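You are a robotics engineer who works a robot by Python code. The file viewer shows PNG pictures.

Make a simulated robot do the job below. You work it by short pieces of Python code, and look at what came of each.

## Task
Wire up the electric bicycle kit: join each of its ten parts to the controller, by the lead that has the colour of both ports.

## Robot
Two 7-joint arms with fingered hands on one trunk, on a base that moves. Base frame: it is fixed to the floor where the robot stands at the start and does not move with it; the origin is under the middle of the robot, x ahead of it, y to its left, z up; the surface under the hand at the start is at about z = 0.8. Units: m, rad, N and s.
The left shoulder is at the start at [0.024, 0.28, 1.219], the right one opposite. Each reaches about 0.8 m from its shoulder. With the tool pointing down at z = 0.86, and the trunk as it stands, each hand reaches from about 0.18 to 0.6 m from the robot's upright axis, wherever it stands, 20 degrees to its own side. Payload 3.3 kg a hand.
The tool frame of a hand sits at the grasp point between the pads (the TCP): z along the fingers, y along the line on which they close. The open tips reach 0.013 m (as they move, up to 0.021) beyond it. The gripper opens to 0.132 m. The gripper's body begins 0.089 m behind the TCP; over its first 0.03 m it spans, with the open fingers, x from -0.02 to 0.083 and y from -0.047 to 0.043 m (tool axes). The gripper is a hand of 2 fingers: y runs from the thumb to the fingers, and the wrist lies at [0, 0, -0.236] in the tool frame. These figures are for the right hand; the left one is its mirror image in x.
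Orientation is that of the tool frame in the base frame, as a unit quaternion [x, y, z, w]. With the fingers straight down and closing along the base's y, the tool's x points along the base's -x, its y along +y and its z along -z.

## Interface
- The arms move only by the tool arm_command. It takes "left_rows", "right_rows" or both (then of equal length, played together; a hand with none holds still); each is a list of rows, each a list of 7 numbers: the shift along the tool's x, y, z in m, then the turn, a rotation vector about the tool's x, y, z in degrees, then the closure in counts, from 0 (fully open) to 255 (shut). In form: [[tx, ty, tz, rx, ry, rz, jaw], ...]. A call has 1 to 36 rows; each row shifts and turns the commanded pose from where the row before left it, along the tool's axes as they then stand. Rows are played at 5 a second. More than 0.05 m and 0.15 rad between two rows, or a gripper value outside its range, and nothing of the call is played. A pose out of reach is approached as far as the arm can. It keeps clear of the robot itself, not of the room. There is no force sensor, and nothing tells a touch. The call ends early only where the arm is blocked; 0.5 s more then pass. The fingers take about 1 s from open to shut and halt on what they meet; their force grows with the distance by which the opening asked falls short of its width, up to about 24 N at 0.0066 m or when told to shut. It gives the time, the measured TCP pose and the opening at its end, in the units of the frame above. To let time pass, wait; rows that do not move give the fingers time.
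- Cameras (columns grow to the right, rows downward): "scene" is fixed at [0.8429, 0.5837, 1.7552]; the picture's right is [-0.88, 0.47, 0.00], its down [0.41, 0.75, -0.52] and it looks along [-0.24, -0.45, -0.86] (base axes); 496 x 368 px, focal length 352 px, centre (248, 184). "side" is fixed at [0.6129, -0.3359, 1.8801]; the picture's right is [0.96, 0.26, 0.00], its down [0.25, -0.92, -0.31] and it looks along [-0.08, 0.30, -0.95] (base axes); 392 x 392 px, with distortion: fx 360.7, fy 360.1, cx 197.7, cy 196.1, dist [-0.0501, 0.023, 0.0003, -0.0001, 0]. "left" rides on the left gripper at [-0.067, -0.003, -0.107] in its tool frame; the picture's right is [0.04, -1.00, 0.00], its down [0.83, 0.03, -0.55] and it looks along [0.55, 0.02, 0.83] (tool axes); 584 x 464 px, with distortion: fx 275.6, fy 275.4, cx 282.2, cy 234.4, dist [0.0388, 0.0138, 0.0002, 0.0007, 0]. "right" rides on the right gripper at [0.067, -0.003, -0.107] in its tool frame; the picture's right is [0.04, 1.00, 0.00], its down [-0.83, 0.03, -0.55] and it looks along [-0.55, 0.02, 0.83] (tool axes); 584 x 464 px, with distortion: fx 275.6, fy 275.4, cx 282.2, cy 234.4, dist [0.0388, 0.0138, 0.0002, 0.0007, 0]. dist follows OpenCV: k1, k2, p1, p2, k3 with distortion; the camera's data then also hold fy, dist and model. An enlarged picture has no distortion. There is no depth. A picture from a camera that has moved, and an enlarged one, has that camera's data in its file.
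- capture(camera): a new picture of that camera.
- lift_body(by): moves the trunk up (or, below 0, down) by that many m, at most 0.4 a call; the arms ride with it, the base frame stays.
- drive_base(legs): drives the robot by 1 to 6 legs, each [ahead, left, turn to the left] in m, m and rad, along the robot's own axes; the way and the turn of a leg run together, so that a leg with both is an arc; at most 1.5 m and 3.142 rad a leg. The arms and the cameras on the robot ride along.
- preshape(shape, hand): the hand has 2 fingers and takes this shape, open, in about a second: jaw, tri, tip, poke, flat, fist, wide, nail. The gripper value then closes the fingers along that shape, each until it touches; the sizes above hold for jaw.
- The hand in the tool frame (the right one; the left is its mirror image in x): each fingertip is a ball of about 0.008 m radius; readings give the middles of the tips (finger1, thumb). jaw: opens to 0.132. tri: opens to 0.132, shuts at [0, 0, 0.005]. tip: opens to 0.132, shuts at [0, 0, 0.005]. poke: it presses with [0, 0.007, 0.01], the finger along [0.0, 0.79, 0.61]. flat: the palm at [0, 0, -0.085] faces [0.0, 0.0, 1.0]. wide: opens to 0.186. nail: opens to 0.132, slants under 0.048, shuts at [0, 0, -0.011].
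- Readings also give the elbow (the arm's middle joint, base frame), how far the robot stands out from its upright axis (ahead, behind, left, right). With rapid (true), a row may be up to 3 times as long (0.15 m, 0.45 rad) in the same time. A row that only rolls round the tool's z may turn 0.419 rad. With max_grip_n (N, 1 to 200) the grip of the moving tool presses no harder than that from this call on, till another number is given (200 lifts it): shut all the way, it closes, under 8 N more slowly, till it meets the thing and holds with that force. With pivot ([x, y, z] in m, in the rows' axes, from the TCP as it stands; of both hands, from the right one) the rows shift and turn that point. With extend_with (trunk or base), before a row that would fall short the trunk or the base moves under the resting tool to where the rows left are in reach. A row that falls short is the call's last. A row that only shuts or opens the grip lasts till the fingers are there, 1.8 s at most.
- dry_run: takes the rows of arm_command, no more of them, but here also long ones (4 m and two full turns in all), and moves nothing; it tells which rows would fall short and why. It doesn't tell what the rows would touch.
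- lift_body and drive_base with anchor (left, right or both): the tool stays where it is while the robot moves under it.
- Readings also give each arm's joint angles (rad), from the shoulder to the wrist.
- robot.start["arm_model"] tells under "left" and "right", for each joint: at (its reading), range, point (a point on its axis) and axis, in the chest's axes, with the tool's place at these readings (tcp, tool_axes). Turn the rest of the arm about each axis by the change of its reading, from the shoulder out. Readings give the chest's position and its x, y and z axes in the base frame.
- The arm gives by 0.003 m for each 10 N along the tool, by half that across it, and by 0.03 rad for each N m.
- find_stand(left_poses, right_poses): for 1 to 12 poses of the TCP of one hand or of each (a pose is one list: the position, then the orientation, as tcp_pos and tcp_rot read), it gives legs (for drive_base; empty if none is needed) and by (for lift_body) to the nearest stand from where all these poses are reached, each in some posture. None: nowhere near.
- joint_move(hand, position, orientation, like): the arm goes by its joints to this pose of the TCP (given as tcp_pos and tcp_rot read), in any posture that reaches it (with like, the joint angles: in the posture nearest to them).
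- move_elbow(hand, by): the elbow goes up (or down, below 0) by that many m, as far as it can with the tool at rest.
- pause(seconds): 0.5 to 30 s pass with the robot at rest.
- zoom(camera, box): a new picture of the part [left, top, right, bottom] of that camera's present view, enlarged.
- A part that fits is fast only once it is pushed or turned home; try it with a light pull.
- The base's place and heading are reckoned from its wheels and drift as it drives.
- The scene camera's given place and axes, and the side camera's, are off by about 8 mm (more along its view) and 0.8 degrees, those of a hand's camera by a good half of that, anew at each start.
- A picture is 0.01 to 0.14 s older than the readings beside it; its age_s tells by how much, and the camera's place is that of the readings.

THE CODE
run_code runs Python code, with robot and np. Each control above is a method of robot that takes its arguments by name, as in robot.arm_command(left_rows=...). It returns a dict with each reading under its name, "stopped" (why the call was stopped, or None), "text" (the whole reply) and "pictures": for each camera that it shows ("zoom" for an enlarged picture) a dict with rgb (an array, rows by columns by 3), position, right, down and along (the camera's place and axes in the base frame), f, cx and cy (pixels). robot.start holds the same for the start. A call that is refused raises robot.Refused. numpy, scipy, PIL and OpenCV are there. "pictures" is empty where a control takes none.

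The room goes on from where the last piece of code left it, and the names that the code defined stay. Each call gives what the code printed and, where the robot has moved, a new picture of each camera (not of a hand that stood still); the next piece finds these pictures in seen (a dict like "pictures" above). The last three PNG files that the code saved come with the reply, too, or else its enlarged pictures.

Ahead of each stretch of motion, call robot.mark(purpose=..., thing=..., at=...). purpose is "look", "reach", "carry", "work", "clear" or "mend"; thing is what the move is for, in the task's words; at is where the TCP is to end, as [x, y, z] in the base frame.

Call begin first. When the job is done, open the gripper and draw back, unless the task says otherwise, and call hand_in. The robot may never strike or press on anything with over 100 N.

Request:
begin()

```text
The code runs in /workdir/runs/start0.
t: 0.0
left_tcp_pos: [0.3505, 0.211, 1.1559]
left_tcp_rot: [-0.001, 1.0, 0.0, 0.0]
left_width: 0.1317
left_shape: jaw
left_fingertips: [[0.0002, 0.0741, 0.0049], [0.0, -0.0752, 0.0046]]
left_joint angles: [2.52, 0.396, -1.953, 1.758, -1.459, 0.829, -1.901]
left_elbow: [0.1993, 0.3695, 1.4332]
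right_tcp_pos: [0.3887, -0.1257, 1.0484]
right_tcp_rot: [0.0, 1.0, -0.001, -0.001]
right_width: 0.1321
right_shape: jaw
right_fingertips: [[0.0001, 0.0741, 0.0052], [0.0001, -0.074, 0.0051]]
right_joint angles: [2.173, 0.175, -1.887, 1.628, -1.333, 0.559, 1.429]
right_elbow: [0.2737, -0.3062, 1.3727]
trunk travel left (down, up): [-0.5, 0.261]
robot x, y, heading: [0.0017, -0.004, 0.0]
stands out: [0.442, 0.28, 0.435, 0.365]
chest position: [0.0075, -0.0, 1.2183]
chest axes: [[0.9997, 0.0, -0.0234], [0.0, 1.0, -0.0004], [0.0234, 0.0004, 0.9997]]
at 0 s; pictures: scene, right, left, side
```

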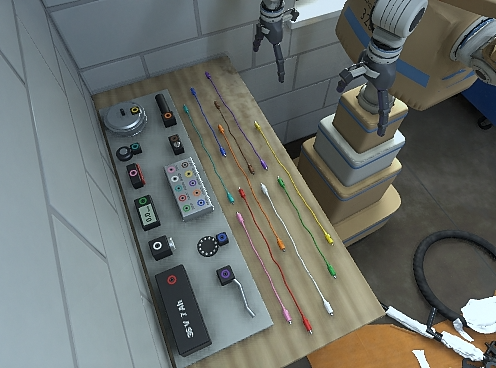

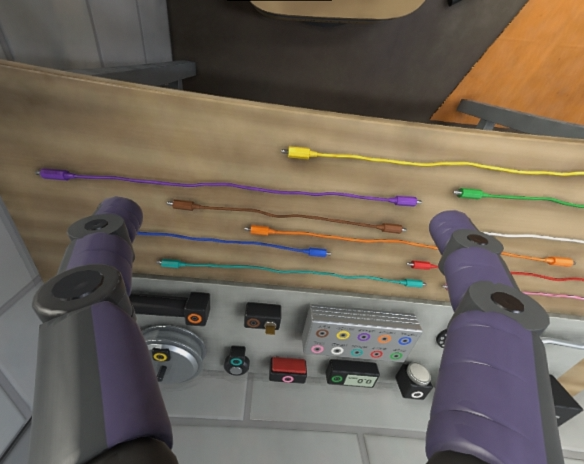

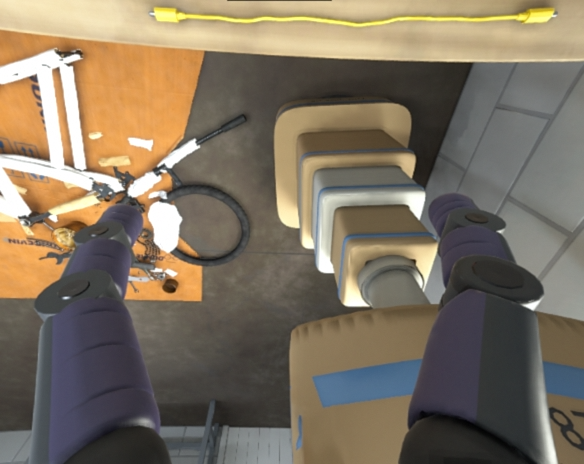

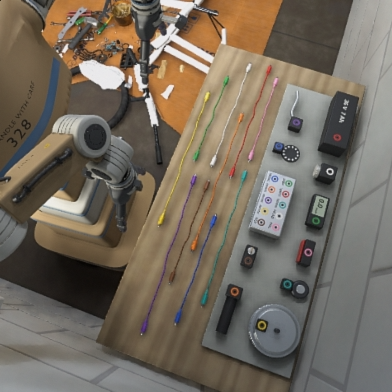

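```python
import numpy as np, cv2
from PIL import Image
print(robot.start.keys())
for k,v in robot.start['pictures'].items():
    print(k,{a:(b if a!='rgb' else b.shape) for a,b in v.items()})
print(robot.start['arm_model'])
r=robot.zoom(camera='side',box=[190,60,370,390])
print(r['text'])
print({a:(b if a!='rgb' else b.shape) for a,b in r['pictures']['zoom'].items()})
r=robot.zoom(camera='scene',box=[90,60,350,368])
r=robot.zoom(camera='right',box=[130,260,480,420])
```

```text
dict_keys(['stopped', 'text', 't', 'left_tcp_pos', 'left_tcp_rot', 'left_width', 'left_shape', 'left_fingertips', 'left_joint angles', 'left_elbow', 'right_tcp_pos', 'right_tcp_rot', 'right_width', 'right_shape', 'right_fingertips', 'right_joint angles', 'right_elbow', 'trunk travel left (down, up)', 'robot x, y, heading', 'stands out', 'chest position', 'chest axes', 'pictures', 'arm_model'])
scene {'position': array([0.8429, 0.5837, 1.7552]), 'right': array([-0.8801,  0.4748,  0.    ]), 'down': array([ 0.4069,  0.7542, -0.5154]), 'along': array([-0.2447, -0.4536, -0.857 ]), 'f': 351.6, 'cx': 248.0, 'cy': 184.0, 'age_s': 0.097, 'rgb': (368, 496, 3)}
right {'position': array([ 0.3242, -0.1288,  1.1574]), 'right': array([-3.960e-02,  9.992e-01, -4.000e-04]), 'down': array([0.8333, 0.0333, 0.5517]), 'along': array([ 0.5513,  0.0215, -0.834 ]), 'f': 275.6, 'cx': 282.2, 'cy': 234.4, 'fy': 275.4, 'dist': array([0.0388, 0.0138, 0.0002, 0.0007, 0.    ]), 'model': 'radial', 'age_s': 0.122, 'rgb': (464, 584, 3)}
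left {'position': array([0.4189, 0.2082, 1.2612]), 'right': array([-0.0394, -0.9992,  0.0016]), 'down': array([-0.8326,  0.0336,  0.5529]), 'along': array([-0.5526,  0.0204, -0.8332]), 'f': 275.6, 'cx': 282.2, 'cy': 234.4, 'fy': 275.4, 'dist': array([0.0388, 0.0138, 0.0002, 0.0007, 0.    ]), 'model': 'radial', 'age_s': 0.105, 'rgb': (464, 584, 3)}
side {'position': array([ 0.6129, -0.3359,  1.8801]), 'right': array([0.965 , 0.2624, 0.    ]), 'down': array([ 0.2497, -0.9181, -0.3077]), 'along': array([-0.0807,  0.2969, -0.9515]), 'f': 360.7, 'cx': 197.7, 'cy': 196.1, 'fy': 360.1, 'dist': array([-0.0501,  0.023 ,  0.0003, -0.0001,  0.    ]), 'model': 'radial', 'age_s': 0.118, 'rgb': (392, 392, 3)}
{'left': {'at': [2.5206, 0.39706, -1.95302, 1.75824, -1.45875, 0.82833, -1.90119], 'range': [[-1.15192, 2.96706], [-0.40143, 2.56563], [-2.56563, 2.56563], [0.03491, 2.51327], [-1.46608, 1.46608], [-2.00713, 2.00713], [-3.00197, 3.00197]], 'point': [[0.0155, 0.2136, 0.001], [0.0155, 0.2797, 0.001], [0.0621, 0.3135, 0.0667], [0.1854, 0.368, 0.2222], [0.2828, 0.1935, 0.2306], [0.3334, 0.2105, 0.184], [0.3348, 0.2105, 0.1291]], 'axis': [[0.0, -1.0, -0.0004], [-0.8154, -0.0003, 0.5789], [-0.5338, -0.3864, -0.7522], [0.6731, 0.3443, -0.6545], [-0.6199, -0.2201, -0.7532], [-0.3256, 0.9455, -0.0083], [-0.0259, -0.0002, 0.9997]], 'slides': [False, False, False, False, False, False, False], 'tcp': [0.3395, 0.2105, -0.0522], 'tool_axes': [[-0.9997, -0.0014, -0.0259], [-0.0014, 1.0, 0.0002], [0.0259, 0.0002, -0.9997]]}, 'right': {'at': [2.17381, 0.17523, -1.88688, 1.62892, -1.33361, 0.55798, 1.4289], 'range': [[-1.15192, 2.96706], [-0.40143, 2.56563], [-2.56563, 2.56563], [0.03491, 2.51327], [-1.46608, 1.46608], [-2.00713, 2.00713], [-3.00197, 3.00197]], 'point': [[0.0155, -0.2147, 0.0008],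 [0.0155, -0.2807, 0.0008], [0.0862, -0.296, 0.0498], [0.2599, -0.3051, 0.1597], [0.3359, -0.1214, 0.1371], [0.3746, -0.1267, 0.078], [0.376, -0.1268, 0.0231]], 'axis': [[0.0, -1.0, -0.0004], [0.5701, 0.0004, -0.8216], [0.809, -0.1745, 0.5613], [-0.4974, 0.3057, 0.8119], [0.8258, -0.1198, 0.551], [0.1415, 0.9899, 0.0032], [0.0259, -0.0004, -0.9997]], 'slides': [False, False, False, False, False, False, False], 'tcp': [0.3807, -0.1268, -0.1582], 'tool_axes': [[-0.9997, 0.0001, -0.0259], [0.0001, 1.0, -0.0004], [0.0259, -0.0004, -0.9997]]}}
1.16 times; it has an f, cx and cy of its own
{'position': array([ 0.6129, -0.3359,  1.8801]), 'right': array([0.965 , 0.2624, 0.    ]), 'down': array([ 0.2497, -0.9181, -0.3077]), 'along': array([-0.0807,  0.2969, -0.9515]), 'f': 419.9, 'cx': 156.5, 'cy': 161.2, 'age_s': 0.118, 'rgb': (392, 392, 3)}
at 0 s; pictures: 002_zoom.png, 003_zoom.png, 004_zoom.png
```

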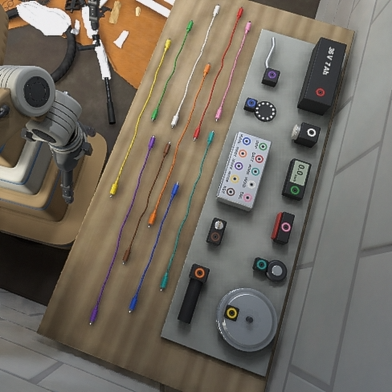

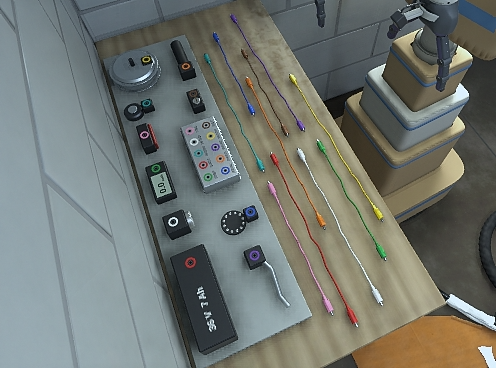

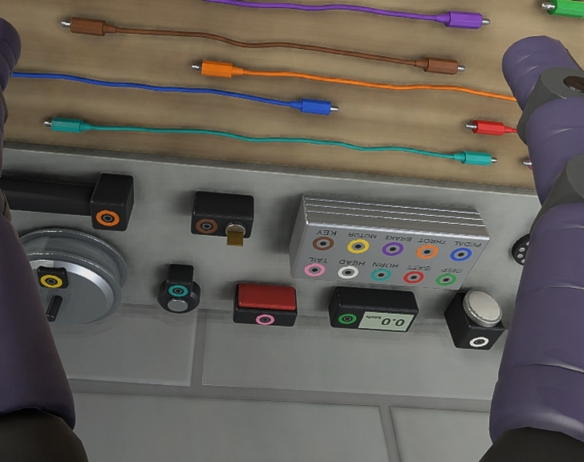

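```python
r=robot.zoom(camera='right',box=[295,290,425,390])
r=robot.zoom(camera='right',box=[370,170,490,270])
r=robot.zoom(camera='side',box=[235,165,310,245])
```

```text
at 0 s; pictures: 005_zoom.png, 006_zoom.png, 007_zoom.png
```

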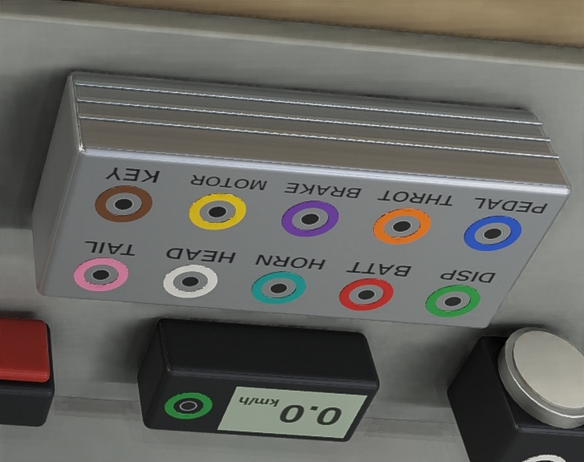

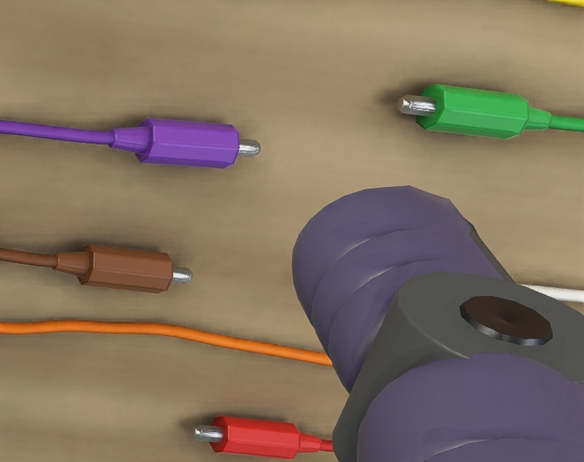

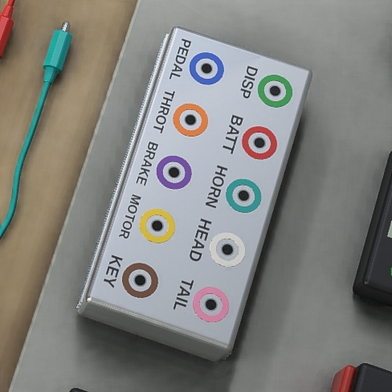

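```python
import time, os
print(os.getcwd())
from scipy.spatial.transform import Rotation as Rot
def cam_R(p): 
    M=np.array([p['right'],p['down'],p['along']]).T
    U,_,Vt=np.linalg.svd(M); return U@Vt
def mosaic(camera, box, scale, size=None):
    base=robot.start['pictures'][camera]
    H,W=base['rgb'].shape[:2]
    l,t,r,b=box
    tw,th=W/scale,H/scale
    f=base['f']*scale
    cx=(base['cx']-l)*scale; cy=(base['cy']-t)*scale
    OW,OH=int((r-l)*scale),int((b-t)*scale)
    acc=np.zeros((OH,OW,3),np.float32); wt=np.zeros((OH,OW),np.float32)
    nx=max(1,int(np.ceil((r-l-tw)/(tw*0.85)))+1); ny=max(1,int(np.ceil((b-t-th)/(th*0.85)))+1)
    for x0 in np.linspace(l,max(l,r-tw),nx):
        for y0 in np.linspace(t,max(t,b-th),ny):
            z=robot.zoom(camera=camera,box=[float(x0),float(y0),float(min(W,x0+tw)),float(min(H,y0+th))])['pictures']['zoom']
            s=f/z['f']
            A=np.array([[s,0,cx-s*z['cx']],[0,s,cy-s*z['cy']]])
            h,w=z['rgb'].shape[:2]
            yy,xx=np.mgrid[:h,:w]
            m=(np.minimum(np.minimum(xx,w-1-xx),np.minimum(yy,h-1-yy))).astype(np.float32)**2
            wi=cv2.warpAffine(m,A,(OW,OH))
            acc+=cv2.warpAffine(z['rgb'].astype(np.float32),A,(OW,OH),flags=cv2.INTER_CUBIC,borderMode=cv2.BORDER_REPLICATE)*wi[...,None]; wt+=wi
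    img=np.clip(acc/np.maximum(wt,1e-6)[...,None],0,255).astype(np.uint8)
    return dict(rgb=img,position=z['position'],right=z['right'],down=z['down'],along=z['along'],f=f,cx=cx,cy=cy)
t0=time.time()
Mside=mosaic('side',[120,50,375,380],4)
print(time.time()-t0)
Image.fromarray(Mside['rgb']).save('mside.png')
```

```text
/workdir/runs/start0
6.915987730026245
at 0 s; pictures: mside.png
```

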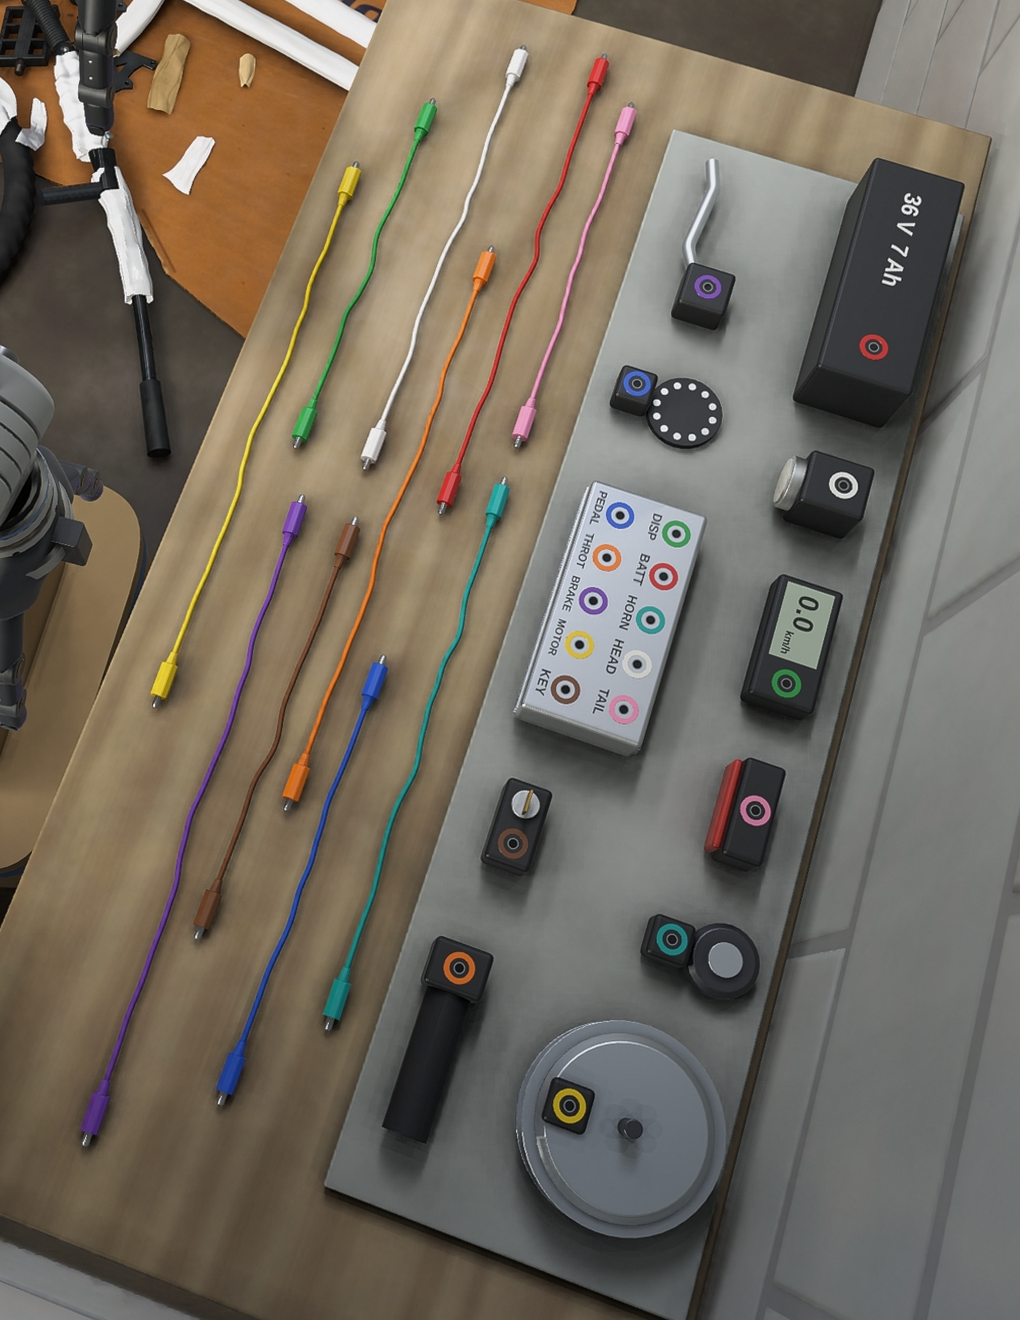

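```python
Mscene=mosaic('scene',[90,55,345,368],4)
Image.fromarray(Mscene['rgb']).save('mscene.png')
Mright=mosaic('right',[20,120,584,430],3)
Image.fromarray(Mright['rgb']).save('mright.png')
Mleft=mosaic('left',[120,0,584,120],3)
Image.fromarray(Mleft['rgb']).save('mleft.png')
```

```text
at 0 s; pictures: mscene.png, mright.png, mleft.png
```

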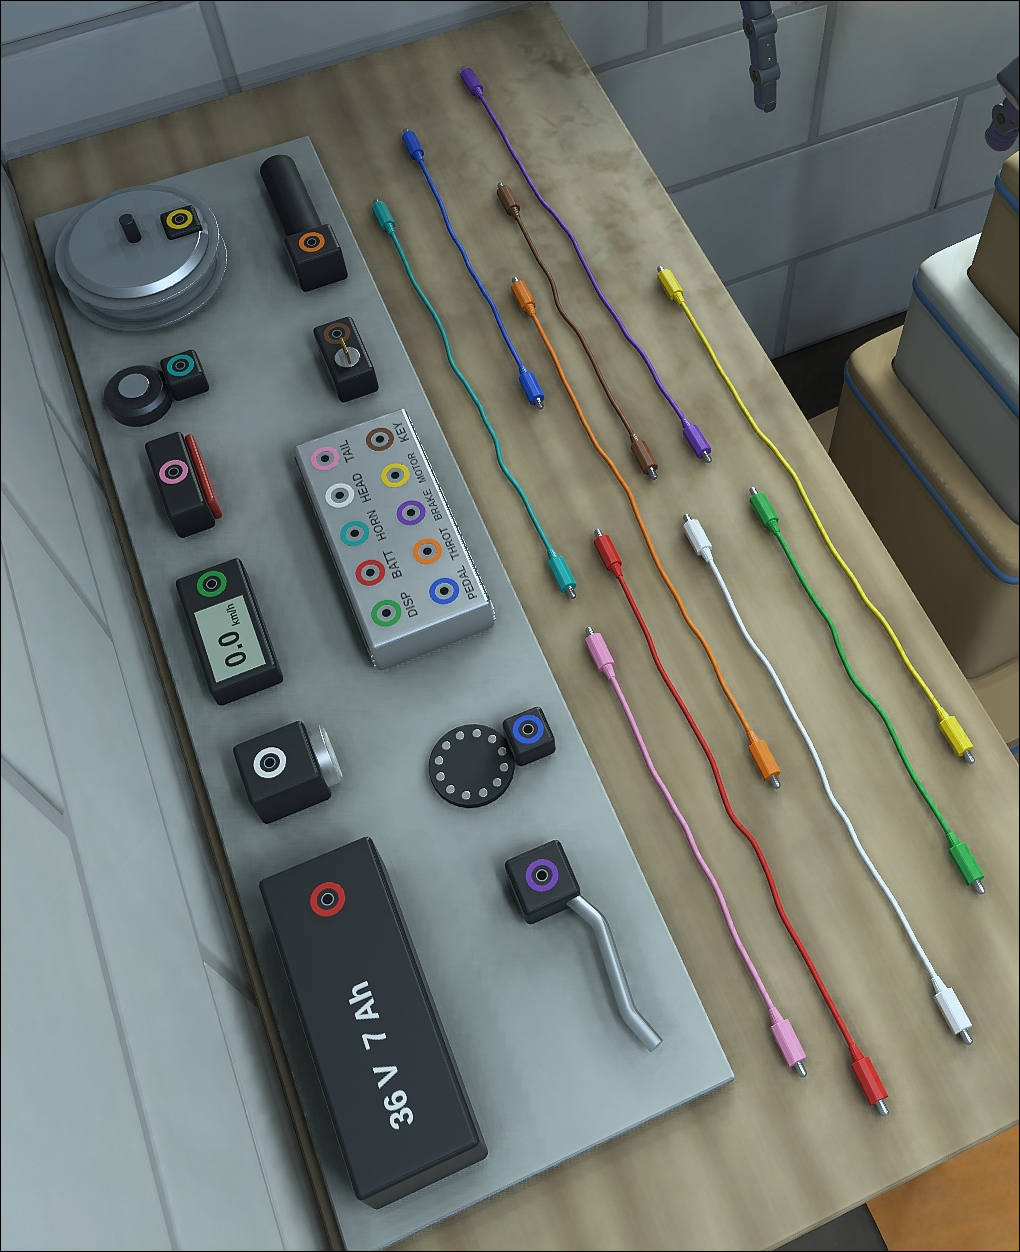

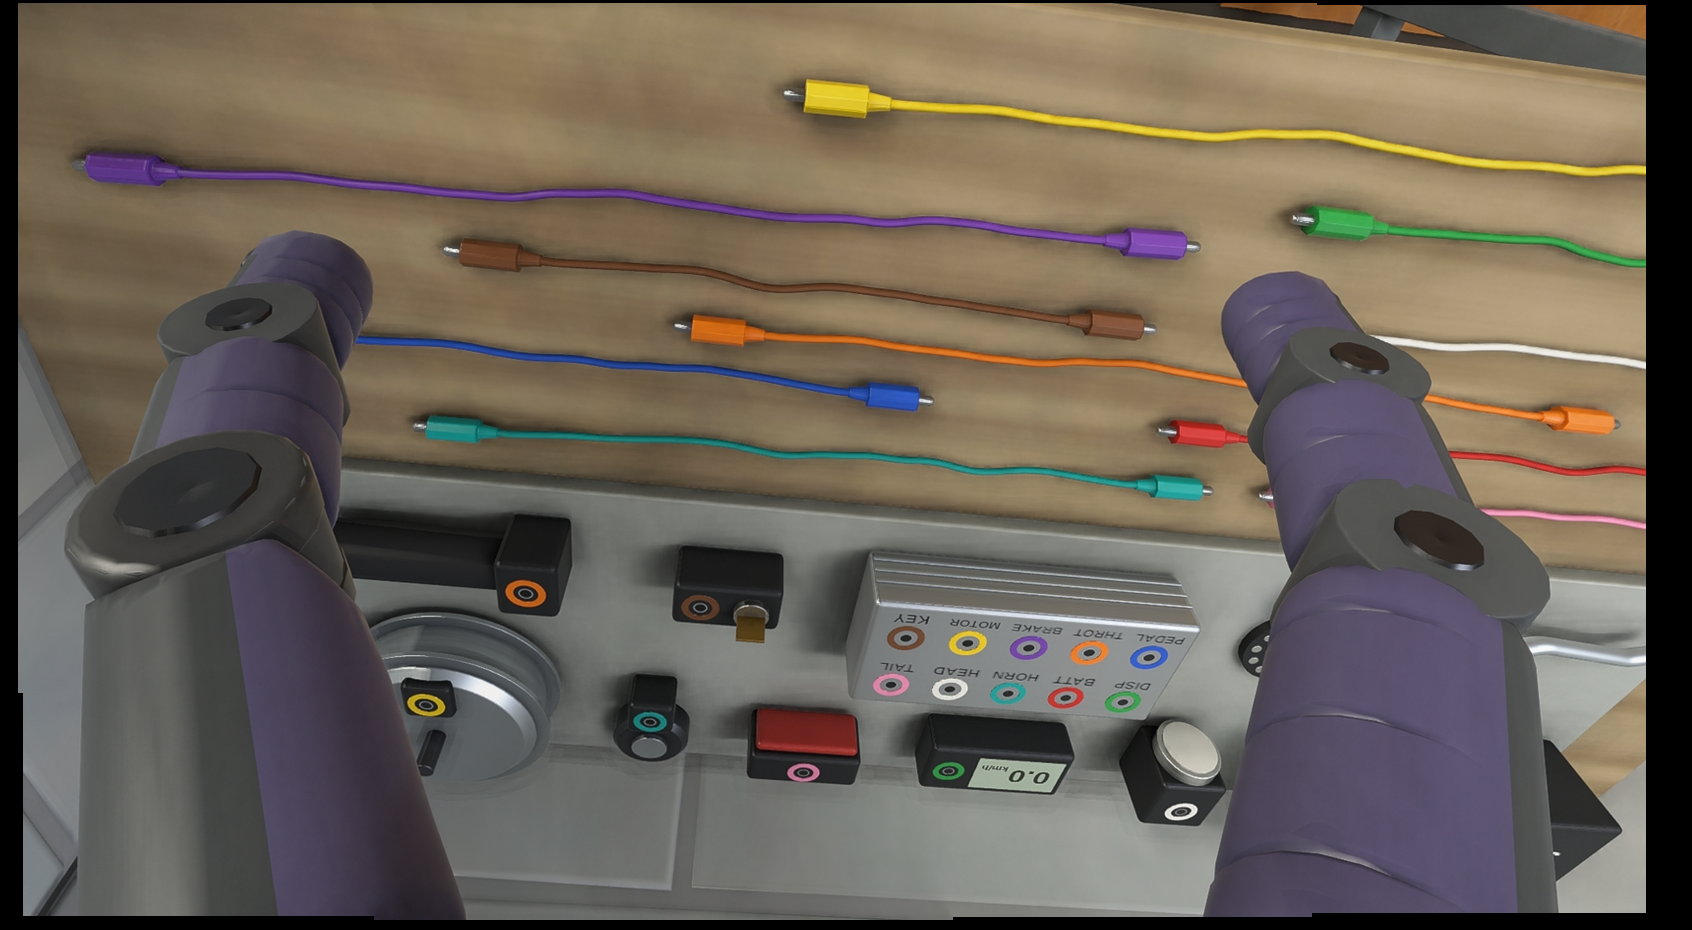

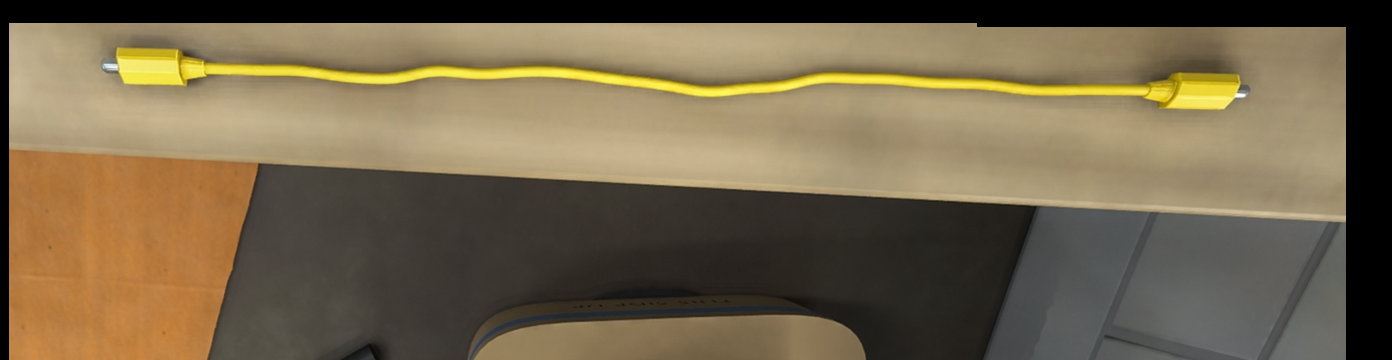

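```python
from scipy.optimize import least_squares
obs0={
'side':{'C_blue':(620,515),'C_orange':(606,557),'C_purple':(593,601),'C_yellow':(579,645),'C_brown':(565,689),'C_green':(676,533),'C_red':(663,576),'C_teal':(650,620),'C_white':(637,664),'C_pink':(623,709),
'P_purple':(708,287),'P_red':(874,347),'P_blue':(637,383),'P_white':(843,485),'P_green':(786,684),'P_pink':(755,810),'P_brown':(513,843),'P_teal':(672,939),'P_orange':(459,968),'P_yellow':(569,1106),
'A_yellow':(349,181),'B_yellow':(163,681),'A_green':(425,119),'B_green':(304,423),'A_white':(517,65),'B_white':(374,443),'A_red':(598,75),'B_red':(449,490),'A_pink':(624,122),'B_pink':(525,421),'A_orange':(484,267),'B_orange':(295,783),'A_purple':(295,517),'B_purple':(96,1115),'A_brown':(347,540),'B_brown':(207,911),'A_blue':(375,679),'B_blue':(230,1077),'A_teal':(497,499),'B_teal':(337,1001)},
'scene':{'C_brown':(380,439),'C_yellow':(395,475),'C_purple':(411,513),'C_orange':(427,551),'C_blue':(444,591),'C_pink':(325,458),'C_white':(339,495),'C_teal':(354,533),'C_red':(370,572),'C_green':(386,613),
'P_yellow':(179,219),'P_orange':(311,241),'P_brown':(337,334),'P_teal':(180,365),'P_pink':(173,471),'P_green':(212,583),'P_white':(269,762),'P_blue':(528,729),'P_purple':(542,875),'P_red':(327,899),
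'A_yellow':(956,737),'B_yellow':(670,285),'A_green':(966,862),'B_green':(764,510),'A_white':(953,1011),'B_white':(697,537),'A_red':(869,1081),'B_red':(608,552),'A_pink':(789,1043),'B_pink':(599,653),'A_orange':(764,758),'B_orange':(524,296),'A_purple':(697,440),'B_purple':(472,83),'A_brown':(645,456),'B_brown':(508,200),'A_blue':(531,386),'B_blue':(413,145),'A_teal':(563,574),'B_teal':(384,216)},
'right':{'C_brown':(906,638),'C_yellow':(967,643),'C_purple':(1028,648),'C_orange':(1089,652),'C_blue':(1149,657),'C_pink':(891,685),'C_white':(949,689),'C_teal':(1007,693),'C_red':(1065,698),'C_green':(1123,702),
'P_orange':(525,594),'P_brown':(700,607),'P_yellow':(426,705),'P_teal':(649,722),'P_pink':(803,772),'P_green':(948,771),'P_white':(1181,812),
'B_yellow':(836,98),'B_green':(1340,223),'B_red':(1198,434),'A_orange':(1585,420),'B_orange':(718,329),'A_purple':(1155,244),'B_purple':(122,168),'A_brown':(1115,325),'B_brown':(490,255),'A_blue':(893,397),'A_teal':(1177,488),'B_teal':(453,429)},
'left':{'A_yellow':(148,66),'B_yellow':(1205,91)}}
MS={'side':Mside,'scene':Mscene,'right':Mright,'left':Mleft}
def ray(p,uv):
    d=cam_R(p)@np.array([(uv[0]-p['cx'])/p['f'],(uv[1]-p['cy'])/p['f'],1.]); return np.array(p['position'],float),d/np.linalg.norm(d)
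def proj(p,X):
    c=(np.asarray(X)-p['position'])@cam_R(p)
    return np.stack([p['cx']+p['f']*c[...,0]/c[...,2],p['cy']+p['f']*c[...,1]/c[...,2]],-1)
def tri(rays):
    A=np.zeros((3,3));b=np.zeros(3)
    for o,d in rays:
        M=np.eye(3)-np.outer(d,d);A+=M;b+=M@o
    return np.linalg.solve(A,b)
def ring_center(img,uv,rad):
    # fit an ellipse to the outer edge of the coloured ring, by radial edge search
    from scipy.ndimage import map_coordinates
    lab=cv2.cvtColor(img,cv2.COLOR_RGB2LAB).astype(np.float32)
    c=np.array(uv,float)
    ang=np.linspace(0,2*np.pi,72,endpoint=False); rr=np.arange(0.45*rad,1.45*rad,0.25)
    X=c[0]+np.outer(np.cos(ang),rr);Y=c[1]+np.outer(np.sin(ang),rr)
    P=np.stack([map_coordinates(lab[...,k],[Y,X],order=1) for k in range(3)],-1)
    return P,X,Y
names=list(obs0['side'].keys())
X0={n:tri([ray(MS[c],obs0[c][n]) for c in obs0 if n in obs0[c]]) for n in names}
cams=list(obs0.keys())
def adj(p,d):
    q=dict(p); R=Rot.from_rotvec(d[3:6]).as_matrix()@cam_R(p)
    q['position']=np.array(p['position'])+d[:3]; q['right'],q['down'],q['along']=R.T; return q
def res(v):
    out=[]
    X=v[24:-2].reshape(-1,3)
    for i,c in enumerate(cams):
        d=v[6*i:6*i+6]; q=adj(MS[c],d)
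        idx=[names.index(n) for n in obs0[c]]
        out.append(((proj(q,X[idx])-np.array(list(obs0[c].values())))/0.7).ravel())
        s=(0.008,0.014) if c in('side','scene') else (0.004,0.007)
        out.append(d[:3]/s[0]*1.5);out.append(d[3:]/s[1]*1.5)
    for j,n in enumerate(names):
        if n[0] in 'AB': out.append([(X[j,2]-v[-2])/0.0003])
        if n[0]=='C': out.append([(X[j,2]-v[-1])/0.0001])
    return np.concatenate(out)
v0=np.concatenate([np.zeros(24),np.array([X0[n] for n in names]).ravel(),[0.8,0.85]])
s=least_squares(res,v0)
print('cost',s.cost,len(s.fun))
print(np.round(s.x[:24].reshape(4,6),4)); print(s.x[-2:])
W={n:s.x[24:-2].reshape(-1,3)[j] for j,n in enumerate(names)}
camadj={c:s.x[6*i:6*i+6] for i,c in enumerate(cams)}
for n in names: print(n,np.round(W[n],4))
cols=['blue','orange','purple','yellow','brown','green','red','teal','white','pink']
for c in cols: print(c,'len',round(np.linalg.norm(W['A_'+c]-W['B_'+c]),3),'need',round(np.linalg.norm(W['C_'+c]-W['P_'+c]),3))
```

```text
cost 48.17239791030446 276
[[-0.0024 -0.0023 -0.0016  0.0024  0.0028 -0.0029]
 [ 0.0005 -0.0038 -0.0004  0.0019  0.0002 -0.0059]
 [ 0.001  -0.0009 -0.0015 -0.0006 -0.0006  0.0019]
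 [-0.0005  0.0024  0.002   0.003   0.0005  0.0017]]
[0.81121052 0.8561669 ]
C_blue [0.7333 0.0978 0.8561]
C_orange [0.7301 0.0618 0.8562]
C_purple [0.7275 0.0258 0.8562]
C_yellow [ 0.7244 -0.0102  0.8562]
C_brown [ 0.7213 -0.0456  0.8562]
C_green [0.7772 0.0943 0.8562]
C_red [0.7741 0.058  0.8562]
C_teal [0.7712 0.0219 0.8562]
C_white [ 0.7684 -0.0138  0.8562]
C_pink [ 0.7652 -0.0494  0.8562]
P_purple [0.7643 0.3141 0.8457]
P_red [0.8915 0.2736 0.8806]
P_blue [0.7261 0.217  0.8422]
P_white [0.8912 0.1628 0.8621]
P_green [0.8788 0.004  0.8444]
P_pink [ 0.8705 -0.0964  0.8524]
P_brown [ 0.7097 -0.163   0.8484]
P_teal [ 0.8321 -0.1986  0.843 ]
P_orange [ 0.6918 -0.2571  0.8575]
P_yellow [ 0.7815 -0.3246  0.8669]
A_yellow [0.4557 0.357  0.8112]
B_yellow [ 0.4296 -0.1052  0.8112]
A_green [0.5032 0.4348 0.8112]
B_green [0.4771 0.1289 0.8111]
A_white [0.5681 0.5107 0.8112]
B_white [0.536  0.1258 0.8114]
A_red [0.6393 0.5199 0.811 ]
B_red [0.6029 0.1034 0.8111]
A_pink [0.6712 0.4767 0.8112]
B_pink [0.649  0.1765 0.8113]
A_orange [0.5846 0.3056 0.8114]
B_orange [ 0.5466 -0.1549  0.8111]
A_purple [0.491  0.0476 0.8114]
B_purple [ 0.4736 -0.4156  0.8112]
A_brown [0.5355 0.0405 0.8113]
B_brown [ 0.5098 -0.2614  0.8112]
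A_blue [ 0.5845 -0.0637  0.8115]
B_blue [ 0.5571 -0.3668  0.8111]
A_teal [0.6421 0.1043 0.8112]
B_teal [ 0.6163 -0.2977  0.8111]
blue len 0.304 need 0.12
orange len 0.462 need 0.321
purple len 0.464 need 0.291
yellow len 0.463 need 0.32
brown len 0.303 need 0.118
green len 0.307 need 0.136
red len 0.418 need 0.247
teal len 0.403 need 0.229
white len 0.386 need 0.215
pink len 0.301 need 0.115
at 0 s; pictures: none, as the robot has not moved
```

```python
a=mosaic('right',[270,135,330,170],6); b=mosaic('right',[380,180,500,215],6)
z1=robot.zoom(camera='right',box=[275,135,325,170])['pictures']['zoom']['rgb']
z2=robot.zoom(camera='right',box=[445,175,495,210])['pictures']['zoom']['rgb']
z3=robot.zoom(camera='scene',box=[285,300,335,340])['pictures']['zoom']['rgb']
z4=robot.zoom(camera='left',box=[140,0,190,35])['pictures']['zoom']['rgb']
z3=cv2.resize(z3,(584,464))
Image.fromarray(np.vstack([np.hstack([z1,z2]),np.hstack([z3,z4])])).save('a.png')
M1=mosaic('scene',[230,0,496,260],4); Image.fromarray(M1['rgb']).save('b.png')
M2=mosaic('side',[0,0,220,300],4); Image.fromarray(M2['rgb']).save('c.png')
```

```text
Traceback (most recent call last):
  File "code6", line 8, in <module>
    Image.fromarray(np.vstack([np.hstack([z1,z2]),np.hstack([z3,z4])])).save('a.png')
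                                                  ~~~~~~~~~^^^^^^^^^
ValueError: all the input array dimensions except for the concatenation axis must match exactly, but along dimension 0, the array at index 0 has size 464 and the array at index 1 has size 462
at 0 s; pictures: 051_zoom.png, 052_zoom.png, 053_zoom.png
```

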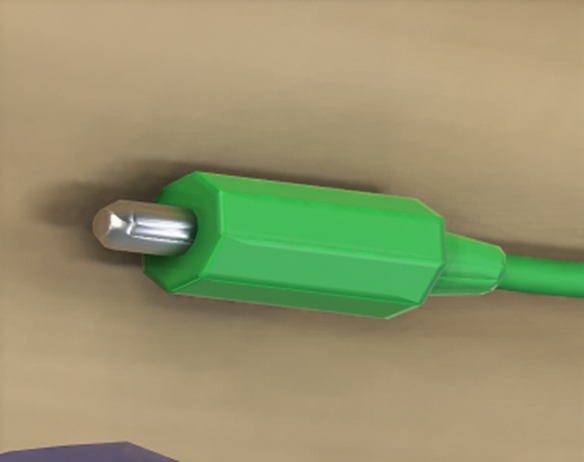

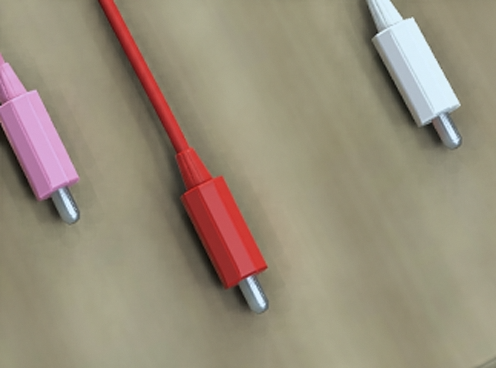

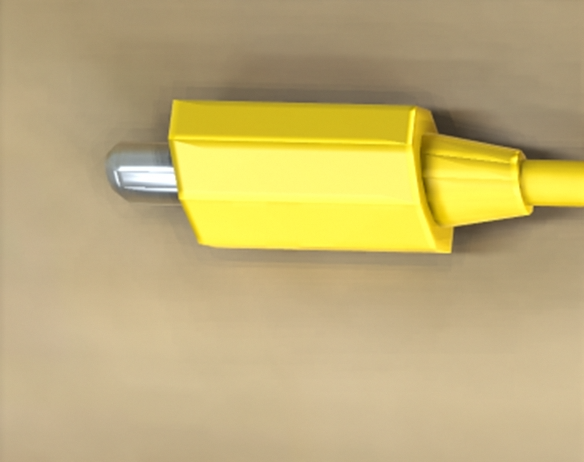

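```python
M1=mosaic('scene',[230,0,496,260],4); Image.fromarray(M1['rgb']).save('b.png')
M2=mosaic('side',[0,0,220,300],4); Image.fromarray(M2['rgb']).save('c.png')
def on_z(p,uv,z):
    o,d=ray(p,uv); return o+d*(z-o[2])/d[2]
Sd=adj(Mside,camadj['side']); Sc=adj(Mscene,camadj['scene']); Ri=adj(Mright,camadj['right']); Le=adj(Mleft,camadj['left'])
print('table front edge',on_z(Le,(20,150),0.804),on_z(Le,(1340,220),0.804))
print('corners',on_z(Sd,(990,138),0.804),on_z(Sc,(548,3),0.804),on_z(Sc,(8,160),0.804))
print('panel',[np.round(tri([ray(Sd,a),ray(Sc,b)]),4) for a,b in [((673,130),(734,1079)),((325,1186),(308,137)),((877,159),(487,1152)),((963,184),(363,1200)),((712,160),(655,1047)),((630,1128),(126,219))]])
print('key top',tri([ray(Ri,(750,641)),ray(Sd,(528,802)),ray(Sc,(344,348))]))
```

```text
table front edge [0.42803319 0.42653785 0.804     ] [ 0.37662493 -0.19689169  0.804     ]
corners [0.98214805 0.54819443 0.804     ] [ 0.35382632 -0.48925559  0.804     ] [ 0.8924864  -0.53531076  0.804     ]
panel [array([0.7134, 0.4786, 0.8124]), array([ 0.6395, -0.4178,  0.8152]), array([0.8697, 0.4498, 0.8711]), array([0.94  , 0.4398, 0.8762]), array([0.7492, 0.4413, 0.8337]), array([ 0.8203, -0.3283,  0.8839])]
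key top [ 0.71270633 -0.13414419  0.86615267]
at 0 s; pictures: b.png, c.png
```

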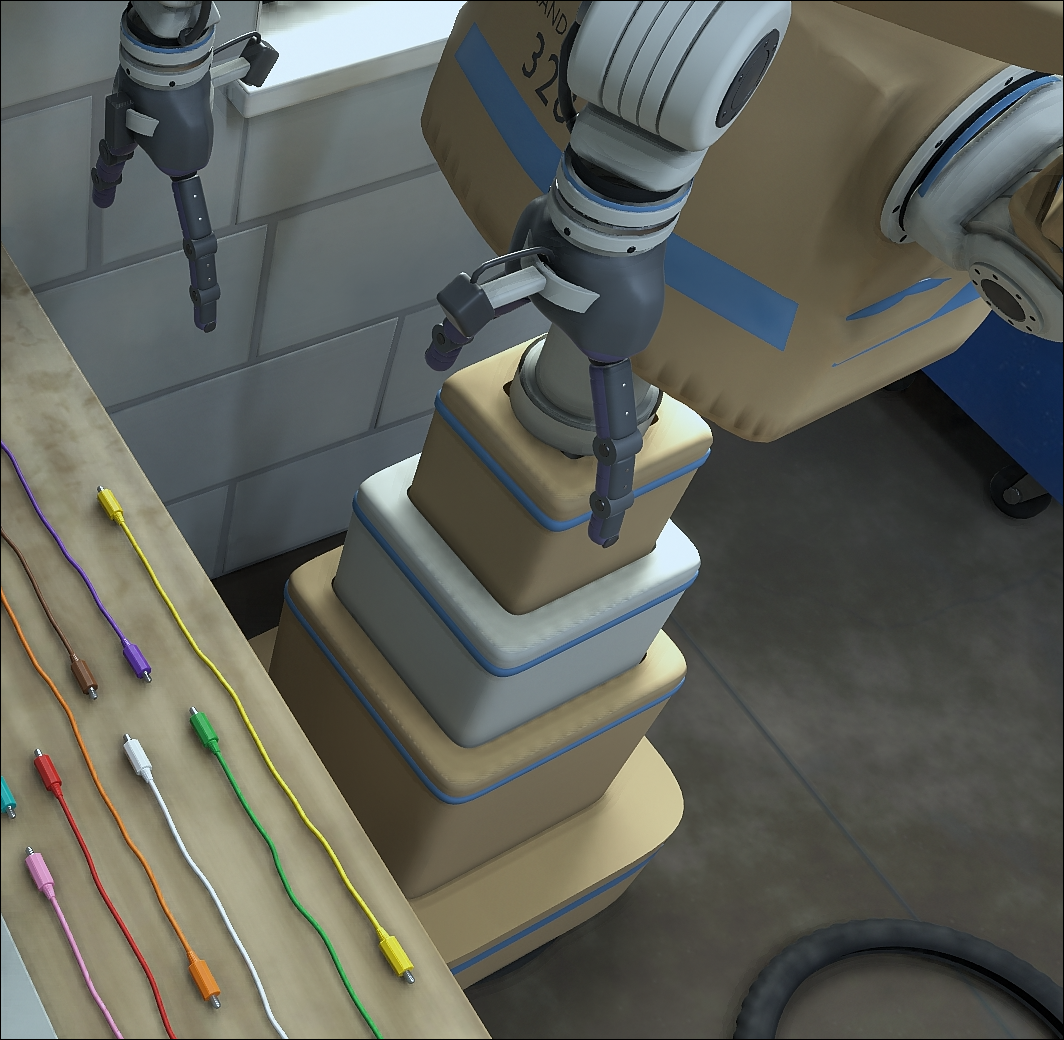

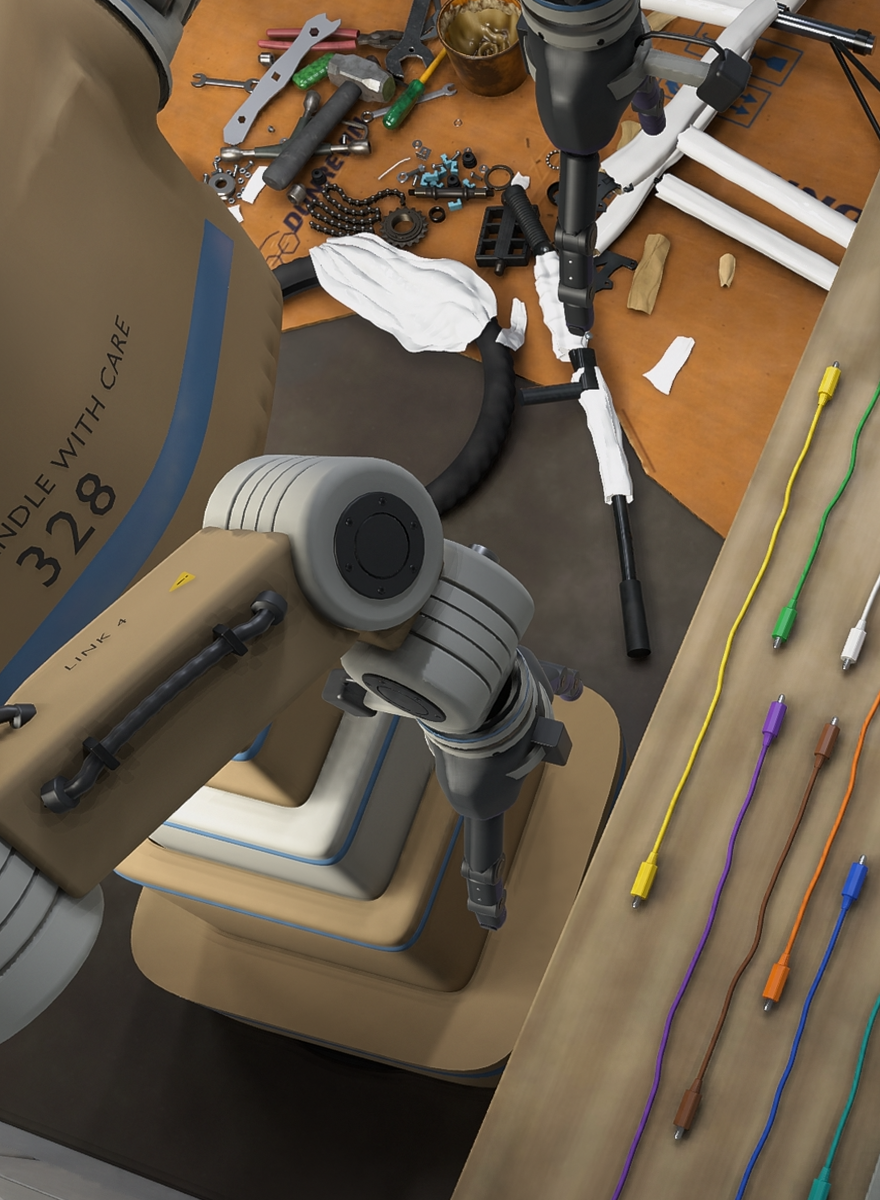

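```python
AM=robot.start['arm_model']
def rotm(a,t):
    x,y,z=a; K=np.array([[0,-z,y],[z,0,-x],[-y,x,0]]); return np.eye(3)+np.sin(t)*K+(1-np.cos(t))*K@K
ARM={}
for h in('left','right'):
    m=AM[h]; ax=np.array(m['axis']); ax/=np.linalg.norm(ax,axis=1)[:,None]
    U,_,Vt=np.linalg.svd(np.array(m['tool_axes']).T)
    ARM[h]=dict(at=np.array(m['at']),rng=np.array(m['range']),pt=np.array(m['point']),ax=ax,tcp=np.array(m['tcp']),R=U@Vt)
def fk(h,q):
    m=ARM[h]; R=np.eye(3); t=np.zeros(3); P=np.zeros((7,3));A=np.zeros((7,3))
    for i in range(7):
        P[i]=R@m['pt'][i]+t; A[i]=R@m['ax'][i]
        Ri=rotm(m['ax'][i],q[i]-m['at'][i]); t=t+R@(m['pt'][i]-Ri@m['pt'][i]); R=R@Ri
    return R@m['tcp']+t,R@m['R'],P,A
def logR(R):
    c=np.clip((np.trace(R)-1)/2,-1,1); a=np.arccos(c); v=np.array([R[2,1]-R[1,2],R[0,2]-R[2,0],R[1,0]-R[0,1]])
    if a<1e-6: return v/2
    if a>3.1: return Rot.from_matrix(R).as_rotvec()
    return v*a/(2*np.sin(a))
def ik(h,p,R,q0,it=60,center=0.1):
    m=ARM[h]; lo,hi=m['rng'].T; q=np.clip(np.array(q0,float),lo+0.02,hi-0.02); mid=(lo+hi)/2; half=(hi-lo)/2
    for k in range(it):
        x,Rx,P,A=fk(h,q); e=np.r_[p-x,0.25*logR(R@Rx.T)]
        J=np.vstack([np.cross(A,x-P).T,0.25*A.T])
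        u=(q-mid)/half; w=1/(1+20*np.abs(u)**8)
        Jw=J*w; Jp=(w[:,None]*J.T)@np.linalg.inv(Jw@J.T+1e-4*np.eye(6))
        dq=Jp@e
        if k<it-8:
            g=-center*(u**5*3+0.1*u); dq+=g-Jp@(J@g)
        n=np.abs(dq).max()
        if n>0.4: dq*=0.4/n
        q=np.clip(q+dq,lo+0.02,hi-0.02)
    x,Rx,P,A=fk(h,q); err=np.linalg.norm(np.r_[p-x,0.25*logR(R@Rx.T)])
    return q,err,np.minimum(q-lo,hi-q).min(),P
st=robot.start
Rc=np.array(st['chest axes']).T; pc=np.array(st['chest position'])
for h in('left','right'):
    x,R,P,A=fk(h,st[h+'_joint angles']); print(Rc@x+pc,st[h+'_tcp_pos'],np.round(np.linalg.norm(np.diff(P,axis=0),axis=1),3))
    x,R,P,A=fk(h,np.zeros(7)); print(np.round(P,3),np.round(A,2),np.round(x,3),np.round(R,2))
S2=adj(M2,camadj['side']); S1=adj(M1,camadj['scene'])
print('fork tip',on_z(S2,(637,655),0.02),'tyre',on_z(S2,(430,510),0.02),on_z(S1,(740,1000),0.02),on_z(S1,(860,920),0.02))
print('base corners',on_z(S2,(505,1065),0.25),on_z(S2,(615,720),0.25),on_z(S2,(135,970),0.25))
R0=dict(robot.start['pictures']['right'])
print('feet',on_z(R0,(195,68),0.03),on_z(R0,(462,107),0.03),on_z(R0,(140,68),0.03),on_z(R0,(560,122),0.03))
print('chest corner',tri([ray(S1,(765,440)),ray(S2,(283,300))]),'stripe',tri([ray(S1,(797,303)),ray(S2,(205,221))]),tri([ray(S1,(783,351)),ray(S2,(233,235))]))
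print(os.cpu_count())
```

```text
[0.34547552 0.21030369 1.15787471] [0.3505, 0.211, 1.1559] [0.066 0.087 0.206 0.2   0.071 0.055]
[[ 0.016  0.214  0.001]
 [ 0.015  0.28   0.001]
 [ 0.016  0.28  -0.086]
 [ 0.045  0.28  -0.29 ]
 [ 0.017  0.28  -0.488]
 [ 0.018  0.28  -0.559]
 [ 0.018  0.28  -0.614]] [[ 0. -1. -0.]
 [ 1. -0.  0.]
 [-0. -0.  1.]
 [-0. -1. -0.]
 [ 1.  0.  0.]
 [ 0. -1. -0.]
 [-0. -0.  1.]] [ 0.019  0.28  -0.795] [[-0.  1.  0.]
 [ 1.  0.  0.]
 [ 0.  0. -1.]]
[ 0.38423527 -0.12660195  1.05106476] [0.3887, -0.1257, 1.0484] [0.066 0.087 0.206 0.2   0.071 0.055]
[[ 0.016 -0.215  0.001]
 [ 0.016 -0.281  0.001]
 [ 0.016 -0.281 -0.087]
 [ 0.045 -0.281 -0.29 ]
 [ 0.017 -0.281 -0.488]
 [ 0.017 -0.281 -0.559]
 [ 0.018 -0.28  -0.614]] [[ 0. -1. -0.]
 [-1.  0. -0.]
 [ 0.  0. -1.]
 [-0. -1. -0.]
 [-1.  0. -0.]
 [-0. -1. -0.]
 [ 0.  0. -1.]] [ 0.018 -0.28  -0.796] [[ 0.  1.  0.]
 [ 1. -0.  0.]
 [ 0.  0. -1.]]
fork tip [0.19230149 0.37514052 0.02      ] tyre [-0.16309832  0.51514308  0.02      ] [-0.22437725  0.43211267  0.02      ] [-0.44262441  0.42392076  0.02      ]
base corners [ 0.24632585 -0.22633669  0.25      ] [0.24318986 0.19872773 0.25      ] [-0.19562586 -0.23404324  0.25      ]
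feet [ 0.3828322  -0.43285236  0.03      ] [0.46933668 0.55219757 0.03      ] [ 0.39047517 -0.62552797  0.03      ] [0.50670377 0.95142312 0.03      ]
chest corner [0.07748025 0.2036577  0.99782468] stripe [0.07814721 0.17686526 1.10683848] [0.08290401 0.1889576  1.07830834]
2
at 0 s; pictures: none, as the robot has not moved
```

```python
DOWN=np.array([0,0,-1.])
def toolR(h,p,d,alpha,opt=1):
    a=np.radians(alpha); z=np.cos(a)*p+np.sin(a)*d; c=-np.sin(a)*p+np.cos(a)*d
    if opt==2: c=-c
    x=c if h=='right' else -c
    return np.array([x,np.cross(z,x),z]).T
def hd(deg): return np.array([np.cos(np.radians(deg)),np.sin(np.radians(deg)),0.])
PIN={}
for c in cols:
    d=W['A_'+c]-W['B_'+c]; d[2]=0; d/=np.linalg.norm(d); PIN['A_'+c]=d; PIN['B_'+c]=-d
rng=np.random.default_rng(0)
def chest(bx,by,bh,dz):
    Rb=rotm([0,0,1],bh); return Rb@Rc, np.array([bx,by,0])+Rb@np.array([0.008,0,pc[2]+dz])
def solve(h,p,R,ch,seeds=None,n=4):
    Rch,pch=ch; pl=Rch.T@(p-pch); Rl=Rch.T@R
    best=None
    if seeds is None:
        s=1 if h=='right' else -1
        seeds=[np.array([a,b,c,1.5,e,0.5,j*s]) for (a,b,c,e) in[(2.1,0.2,-1.9,-1.2),(0.6,0.6,-0.6,0)] for j in(-1.8,0,1.8)]
    for q0 in seeds:
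        q,e,mg,P=ik(h,pl,Rl,q0,it=30)
        sc=(e>0.002, e if e>0.002 else -mg)
        if best is None or sc<best[0]: best=(sc,q,e,mg,P@Rch.T+pch)
    return best[1:]
t0=time.time()
ch=chest(0.2,0.04,-0.084,0.0)
for n in [k for k in names if k[0] in 'AB']:
    s=f'{n:9s} {np.round(W[n][:2],2)}'
    for h in('left','right'):
        for opt,al in((1,55),(2,45)):
            q,e,mg,P=solve(h,W[n],toolR(h,PIN[n],DOWN,al,opt),ch)
            s+=f' | {h[0]}{opt} '+(f'ok {mg:.2f} j7 {q[6]:5.2f}' if e<0.002 else f'-- {e:.3f}        ')
    print(s)
print(time.time()-t0)
```

```text
A_yellow  [0.46 0.36] | l1 ok 0.11 j7 -2.63 | l2 ok 0.06 j7  0.55 | r1 -- 0.177         | r2 -- 0.167        
B_yellow  [ 0.43 -0.11] | l1 ok 0.41 j7 -0.31 | l2 ok 0.43 j7  2.21 | r1 -- 0.050         | r2 -- 0.115        
A_green   [0.5  0.43] | l1 -- 0.007         | l2 ok 0.02 j7  0.26 | r1 -- 0.333         | r2 -- 0.257        
B_green   [0.48 0.13] | l1 ok 0.44 j7 -0.63 | l2 ok 0.52 j7  2.26 | r1 -- 0.309         | r2 -- 0.350        
A_white   [0.57 0.51] | l1 ok 0.09 j7  0.17 | l2 ok 0.03 j7 -0.24 | r1 -- 0.497         | r2 -- 0.503        
B_white   [0.54 0.13] | l1 ok 0.65 j7 -0.63 | l2 ok 0.50 j7  2.22 | r1 -- 0.300         | r2 -- 0.342        
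A_red     [0.64 0.52] | l1 ok 0.19 j7  0.09 | l2 ok 0.10 j7  1.20 | r1 -- 0.477         | r2 -- 0.416        
B_red     [0.6 0.1] | l1 ok 0.60 j7 -0.73 | l2 ok 0.47 j7  2.14 | r1 -- 0.233         | r2 -- 0.324        
A_pink    [0.67 0.48] | l1 ok 0.17 j7  0.17 | l2 ok 0.07 j7  1.36 | r1 -- 0.435         | r2 -- 0.391        
B_pink    [0.65 0.18] | l1 ok 0.56 j7 -0.92 | l2 ok 0.49 j7  2.00 | r1 -- 0.283         | r2 -- 0.391        
A_orange  [0.58 0.31] | l1 -- 0.014         | l2 ok 0.02 j7 -0.09 | r1 -- 0.171         | r2 -- 0.135        
B_orange  [ 0.55 -0.15] | l1 ok 0.17 j7 -0.57 | l2 ok 0.27 j7  2.15 | r1 -- 0.026         | r2 -- 0.085        
A_purple  [0.49 0.05] | l1 -- 0.160         | l2 -- 0.098         | r1 ok 0.64 j7 -0.42 | r2 ok 0.41 j7  2.30
B_purple  [ 0.47 -0.42] | l1 -- 0.470         | l2 -- 0.303         | r1 -- 0.006         | r2 ok 0.02 j7  0.04
A_brown   [0.54 0.04] | l1 -- 0.207         | l2 -- 0.133         | r1 ok 0.65 j7 -0.45 | r2 ok 0.41 j7  2.25
B_brown   [ 0.51 -0.26] | l1 -- 0.102         | l2 -- 0.100         | r1 -- 0.005         | r2 ok 0.02 j7  0.04
A_blue    [ 0.58 -0.06] | l1 -- 0.214         | l2 -- 0.282         | r1 ok 0.60 j7 -0.68 | r2 ok 0.46 j7  2.17
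B_blue    [ 0.56 -0.37] | l1 -- 0.347         | l2 -- 0.310         | r1 ok 0.06 j7  2.81 | r2 ok 0.02 j7 -0.27
A_teal    [0.64 0.1 ] | l1 -- 0.039         | l2 -- 0.098         | r1 ok 0.22 j7 -0.61 | r2 ok 0.29 j7  2.08
B_teal    [ 0.62 -0.3 ] | l1 -- 0.244         | l2 -- 0.206         | r1 ok 0.04 j7  2.58 | r2 -- 0.005        
4.341605186462402
at 0 s; pictures: none, as the robot has not moved
```

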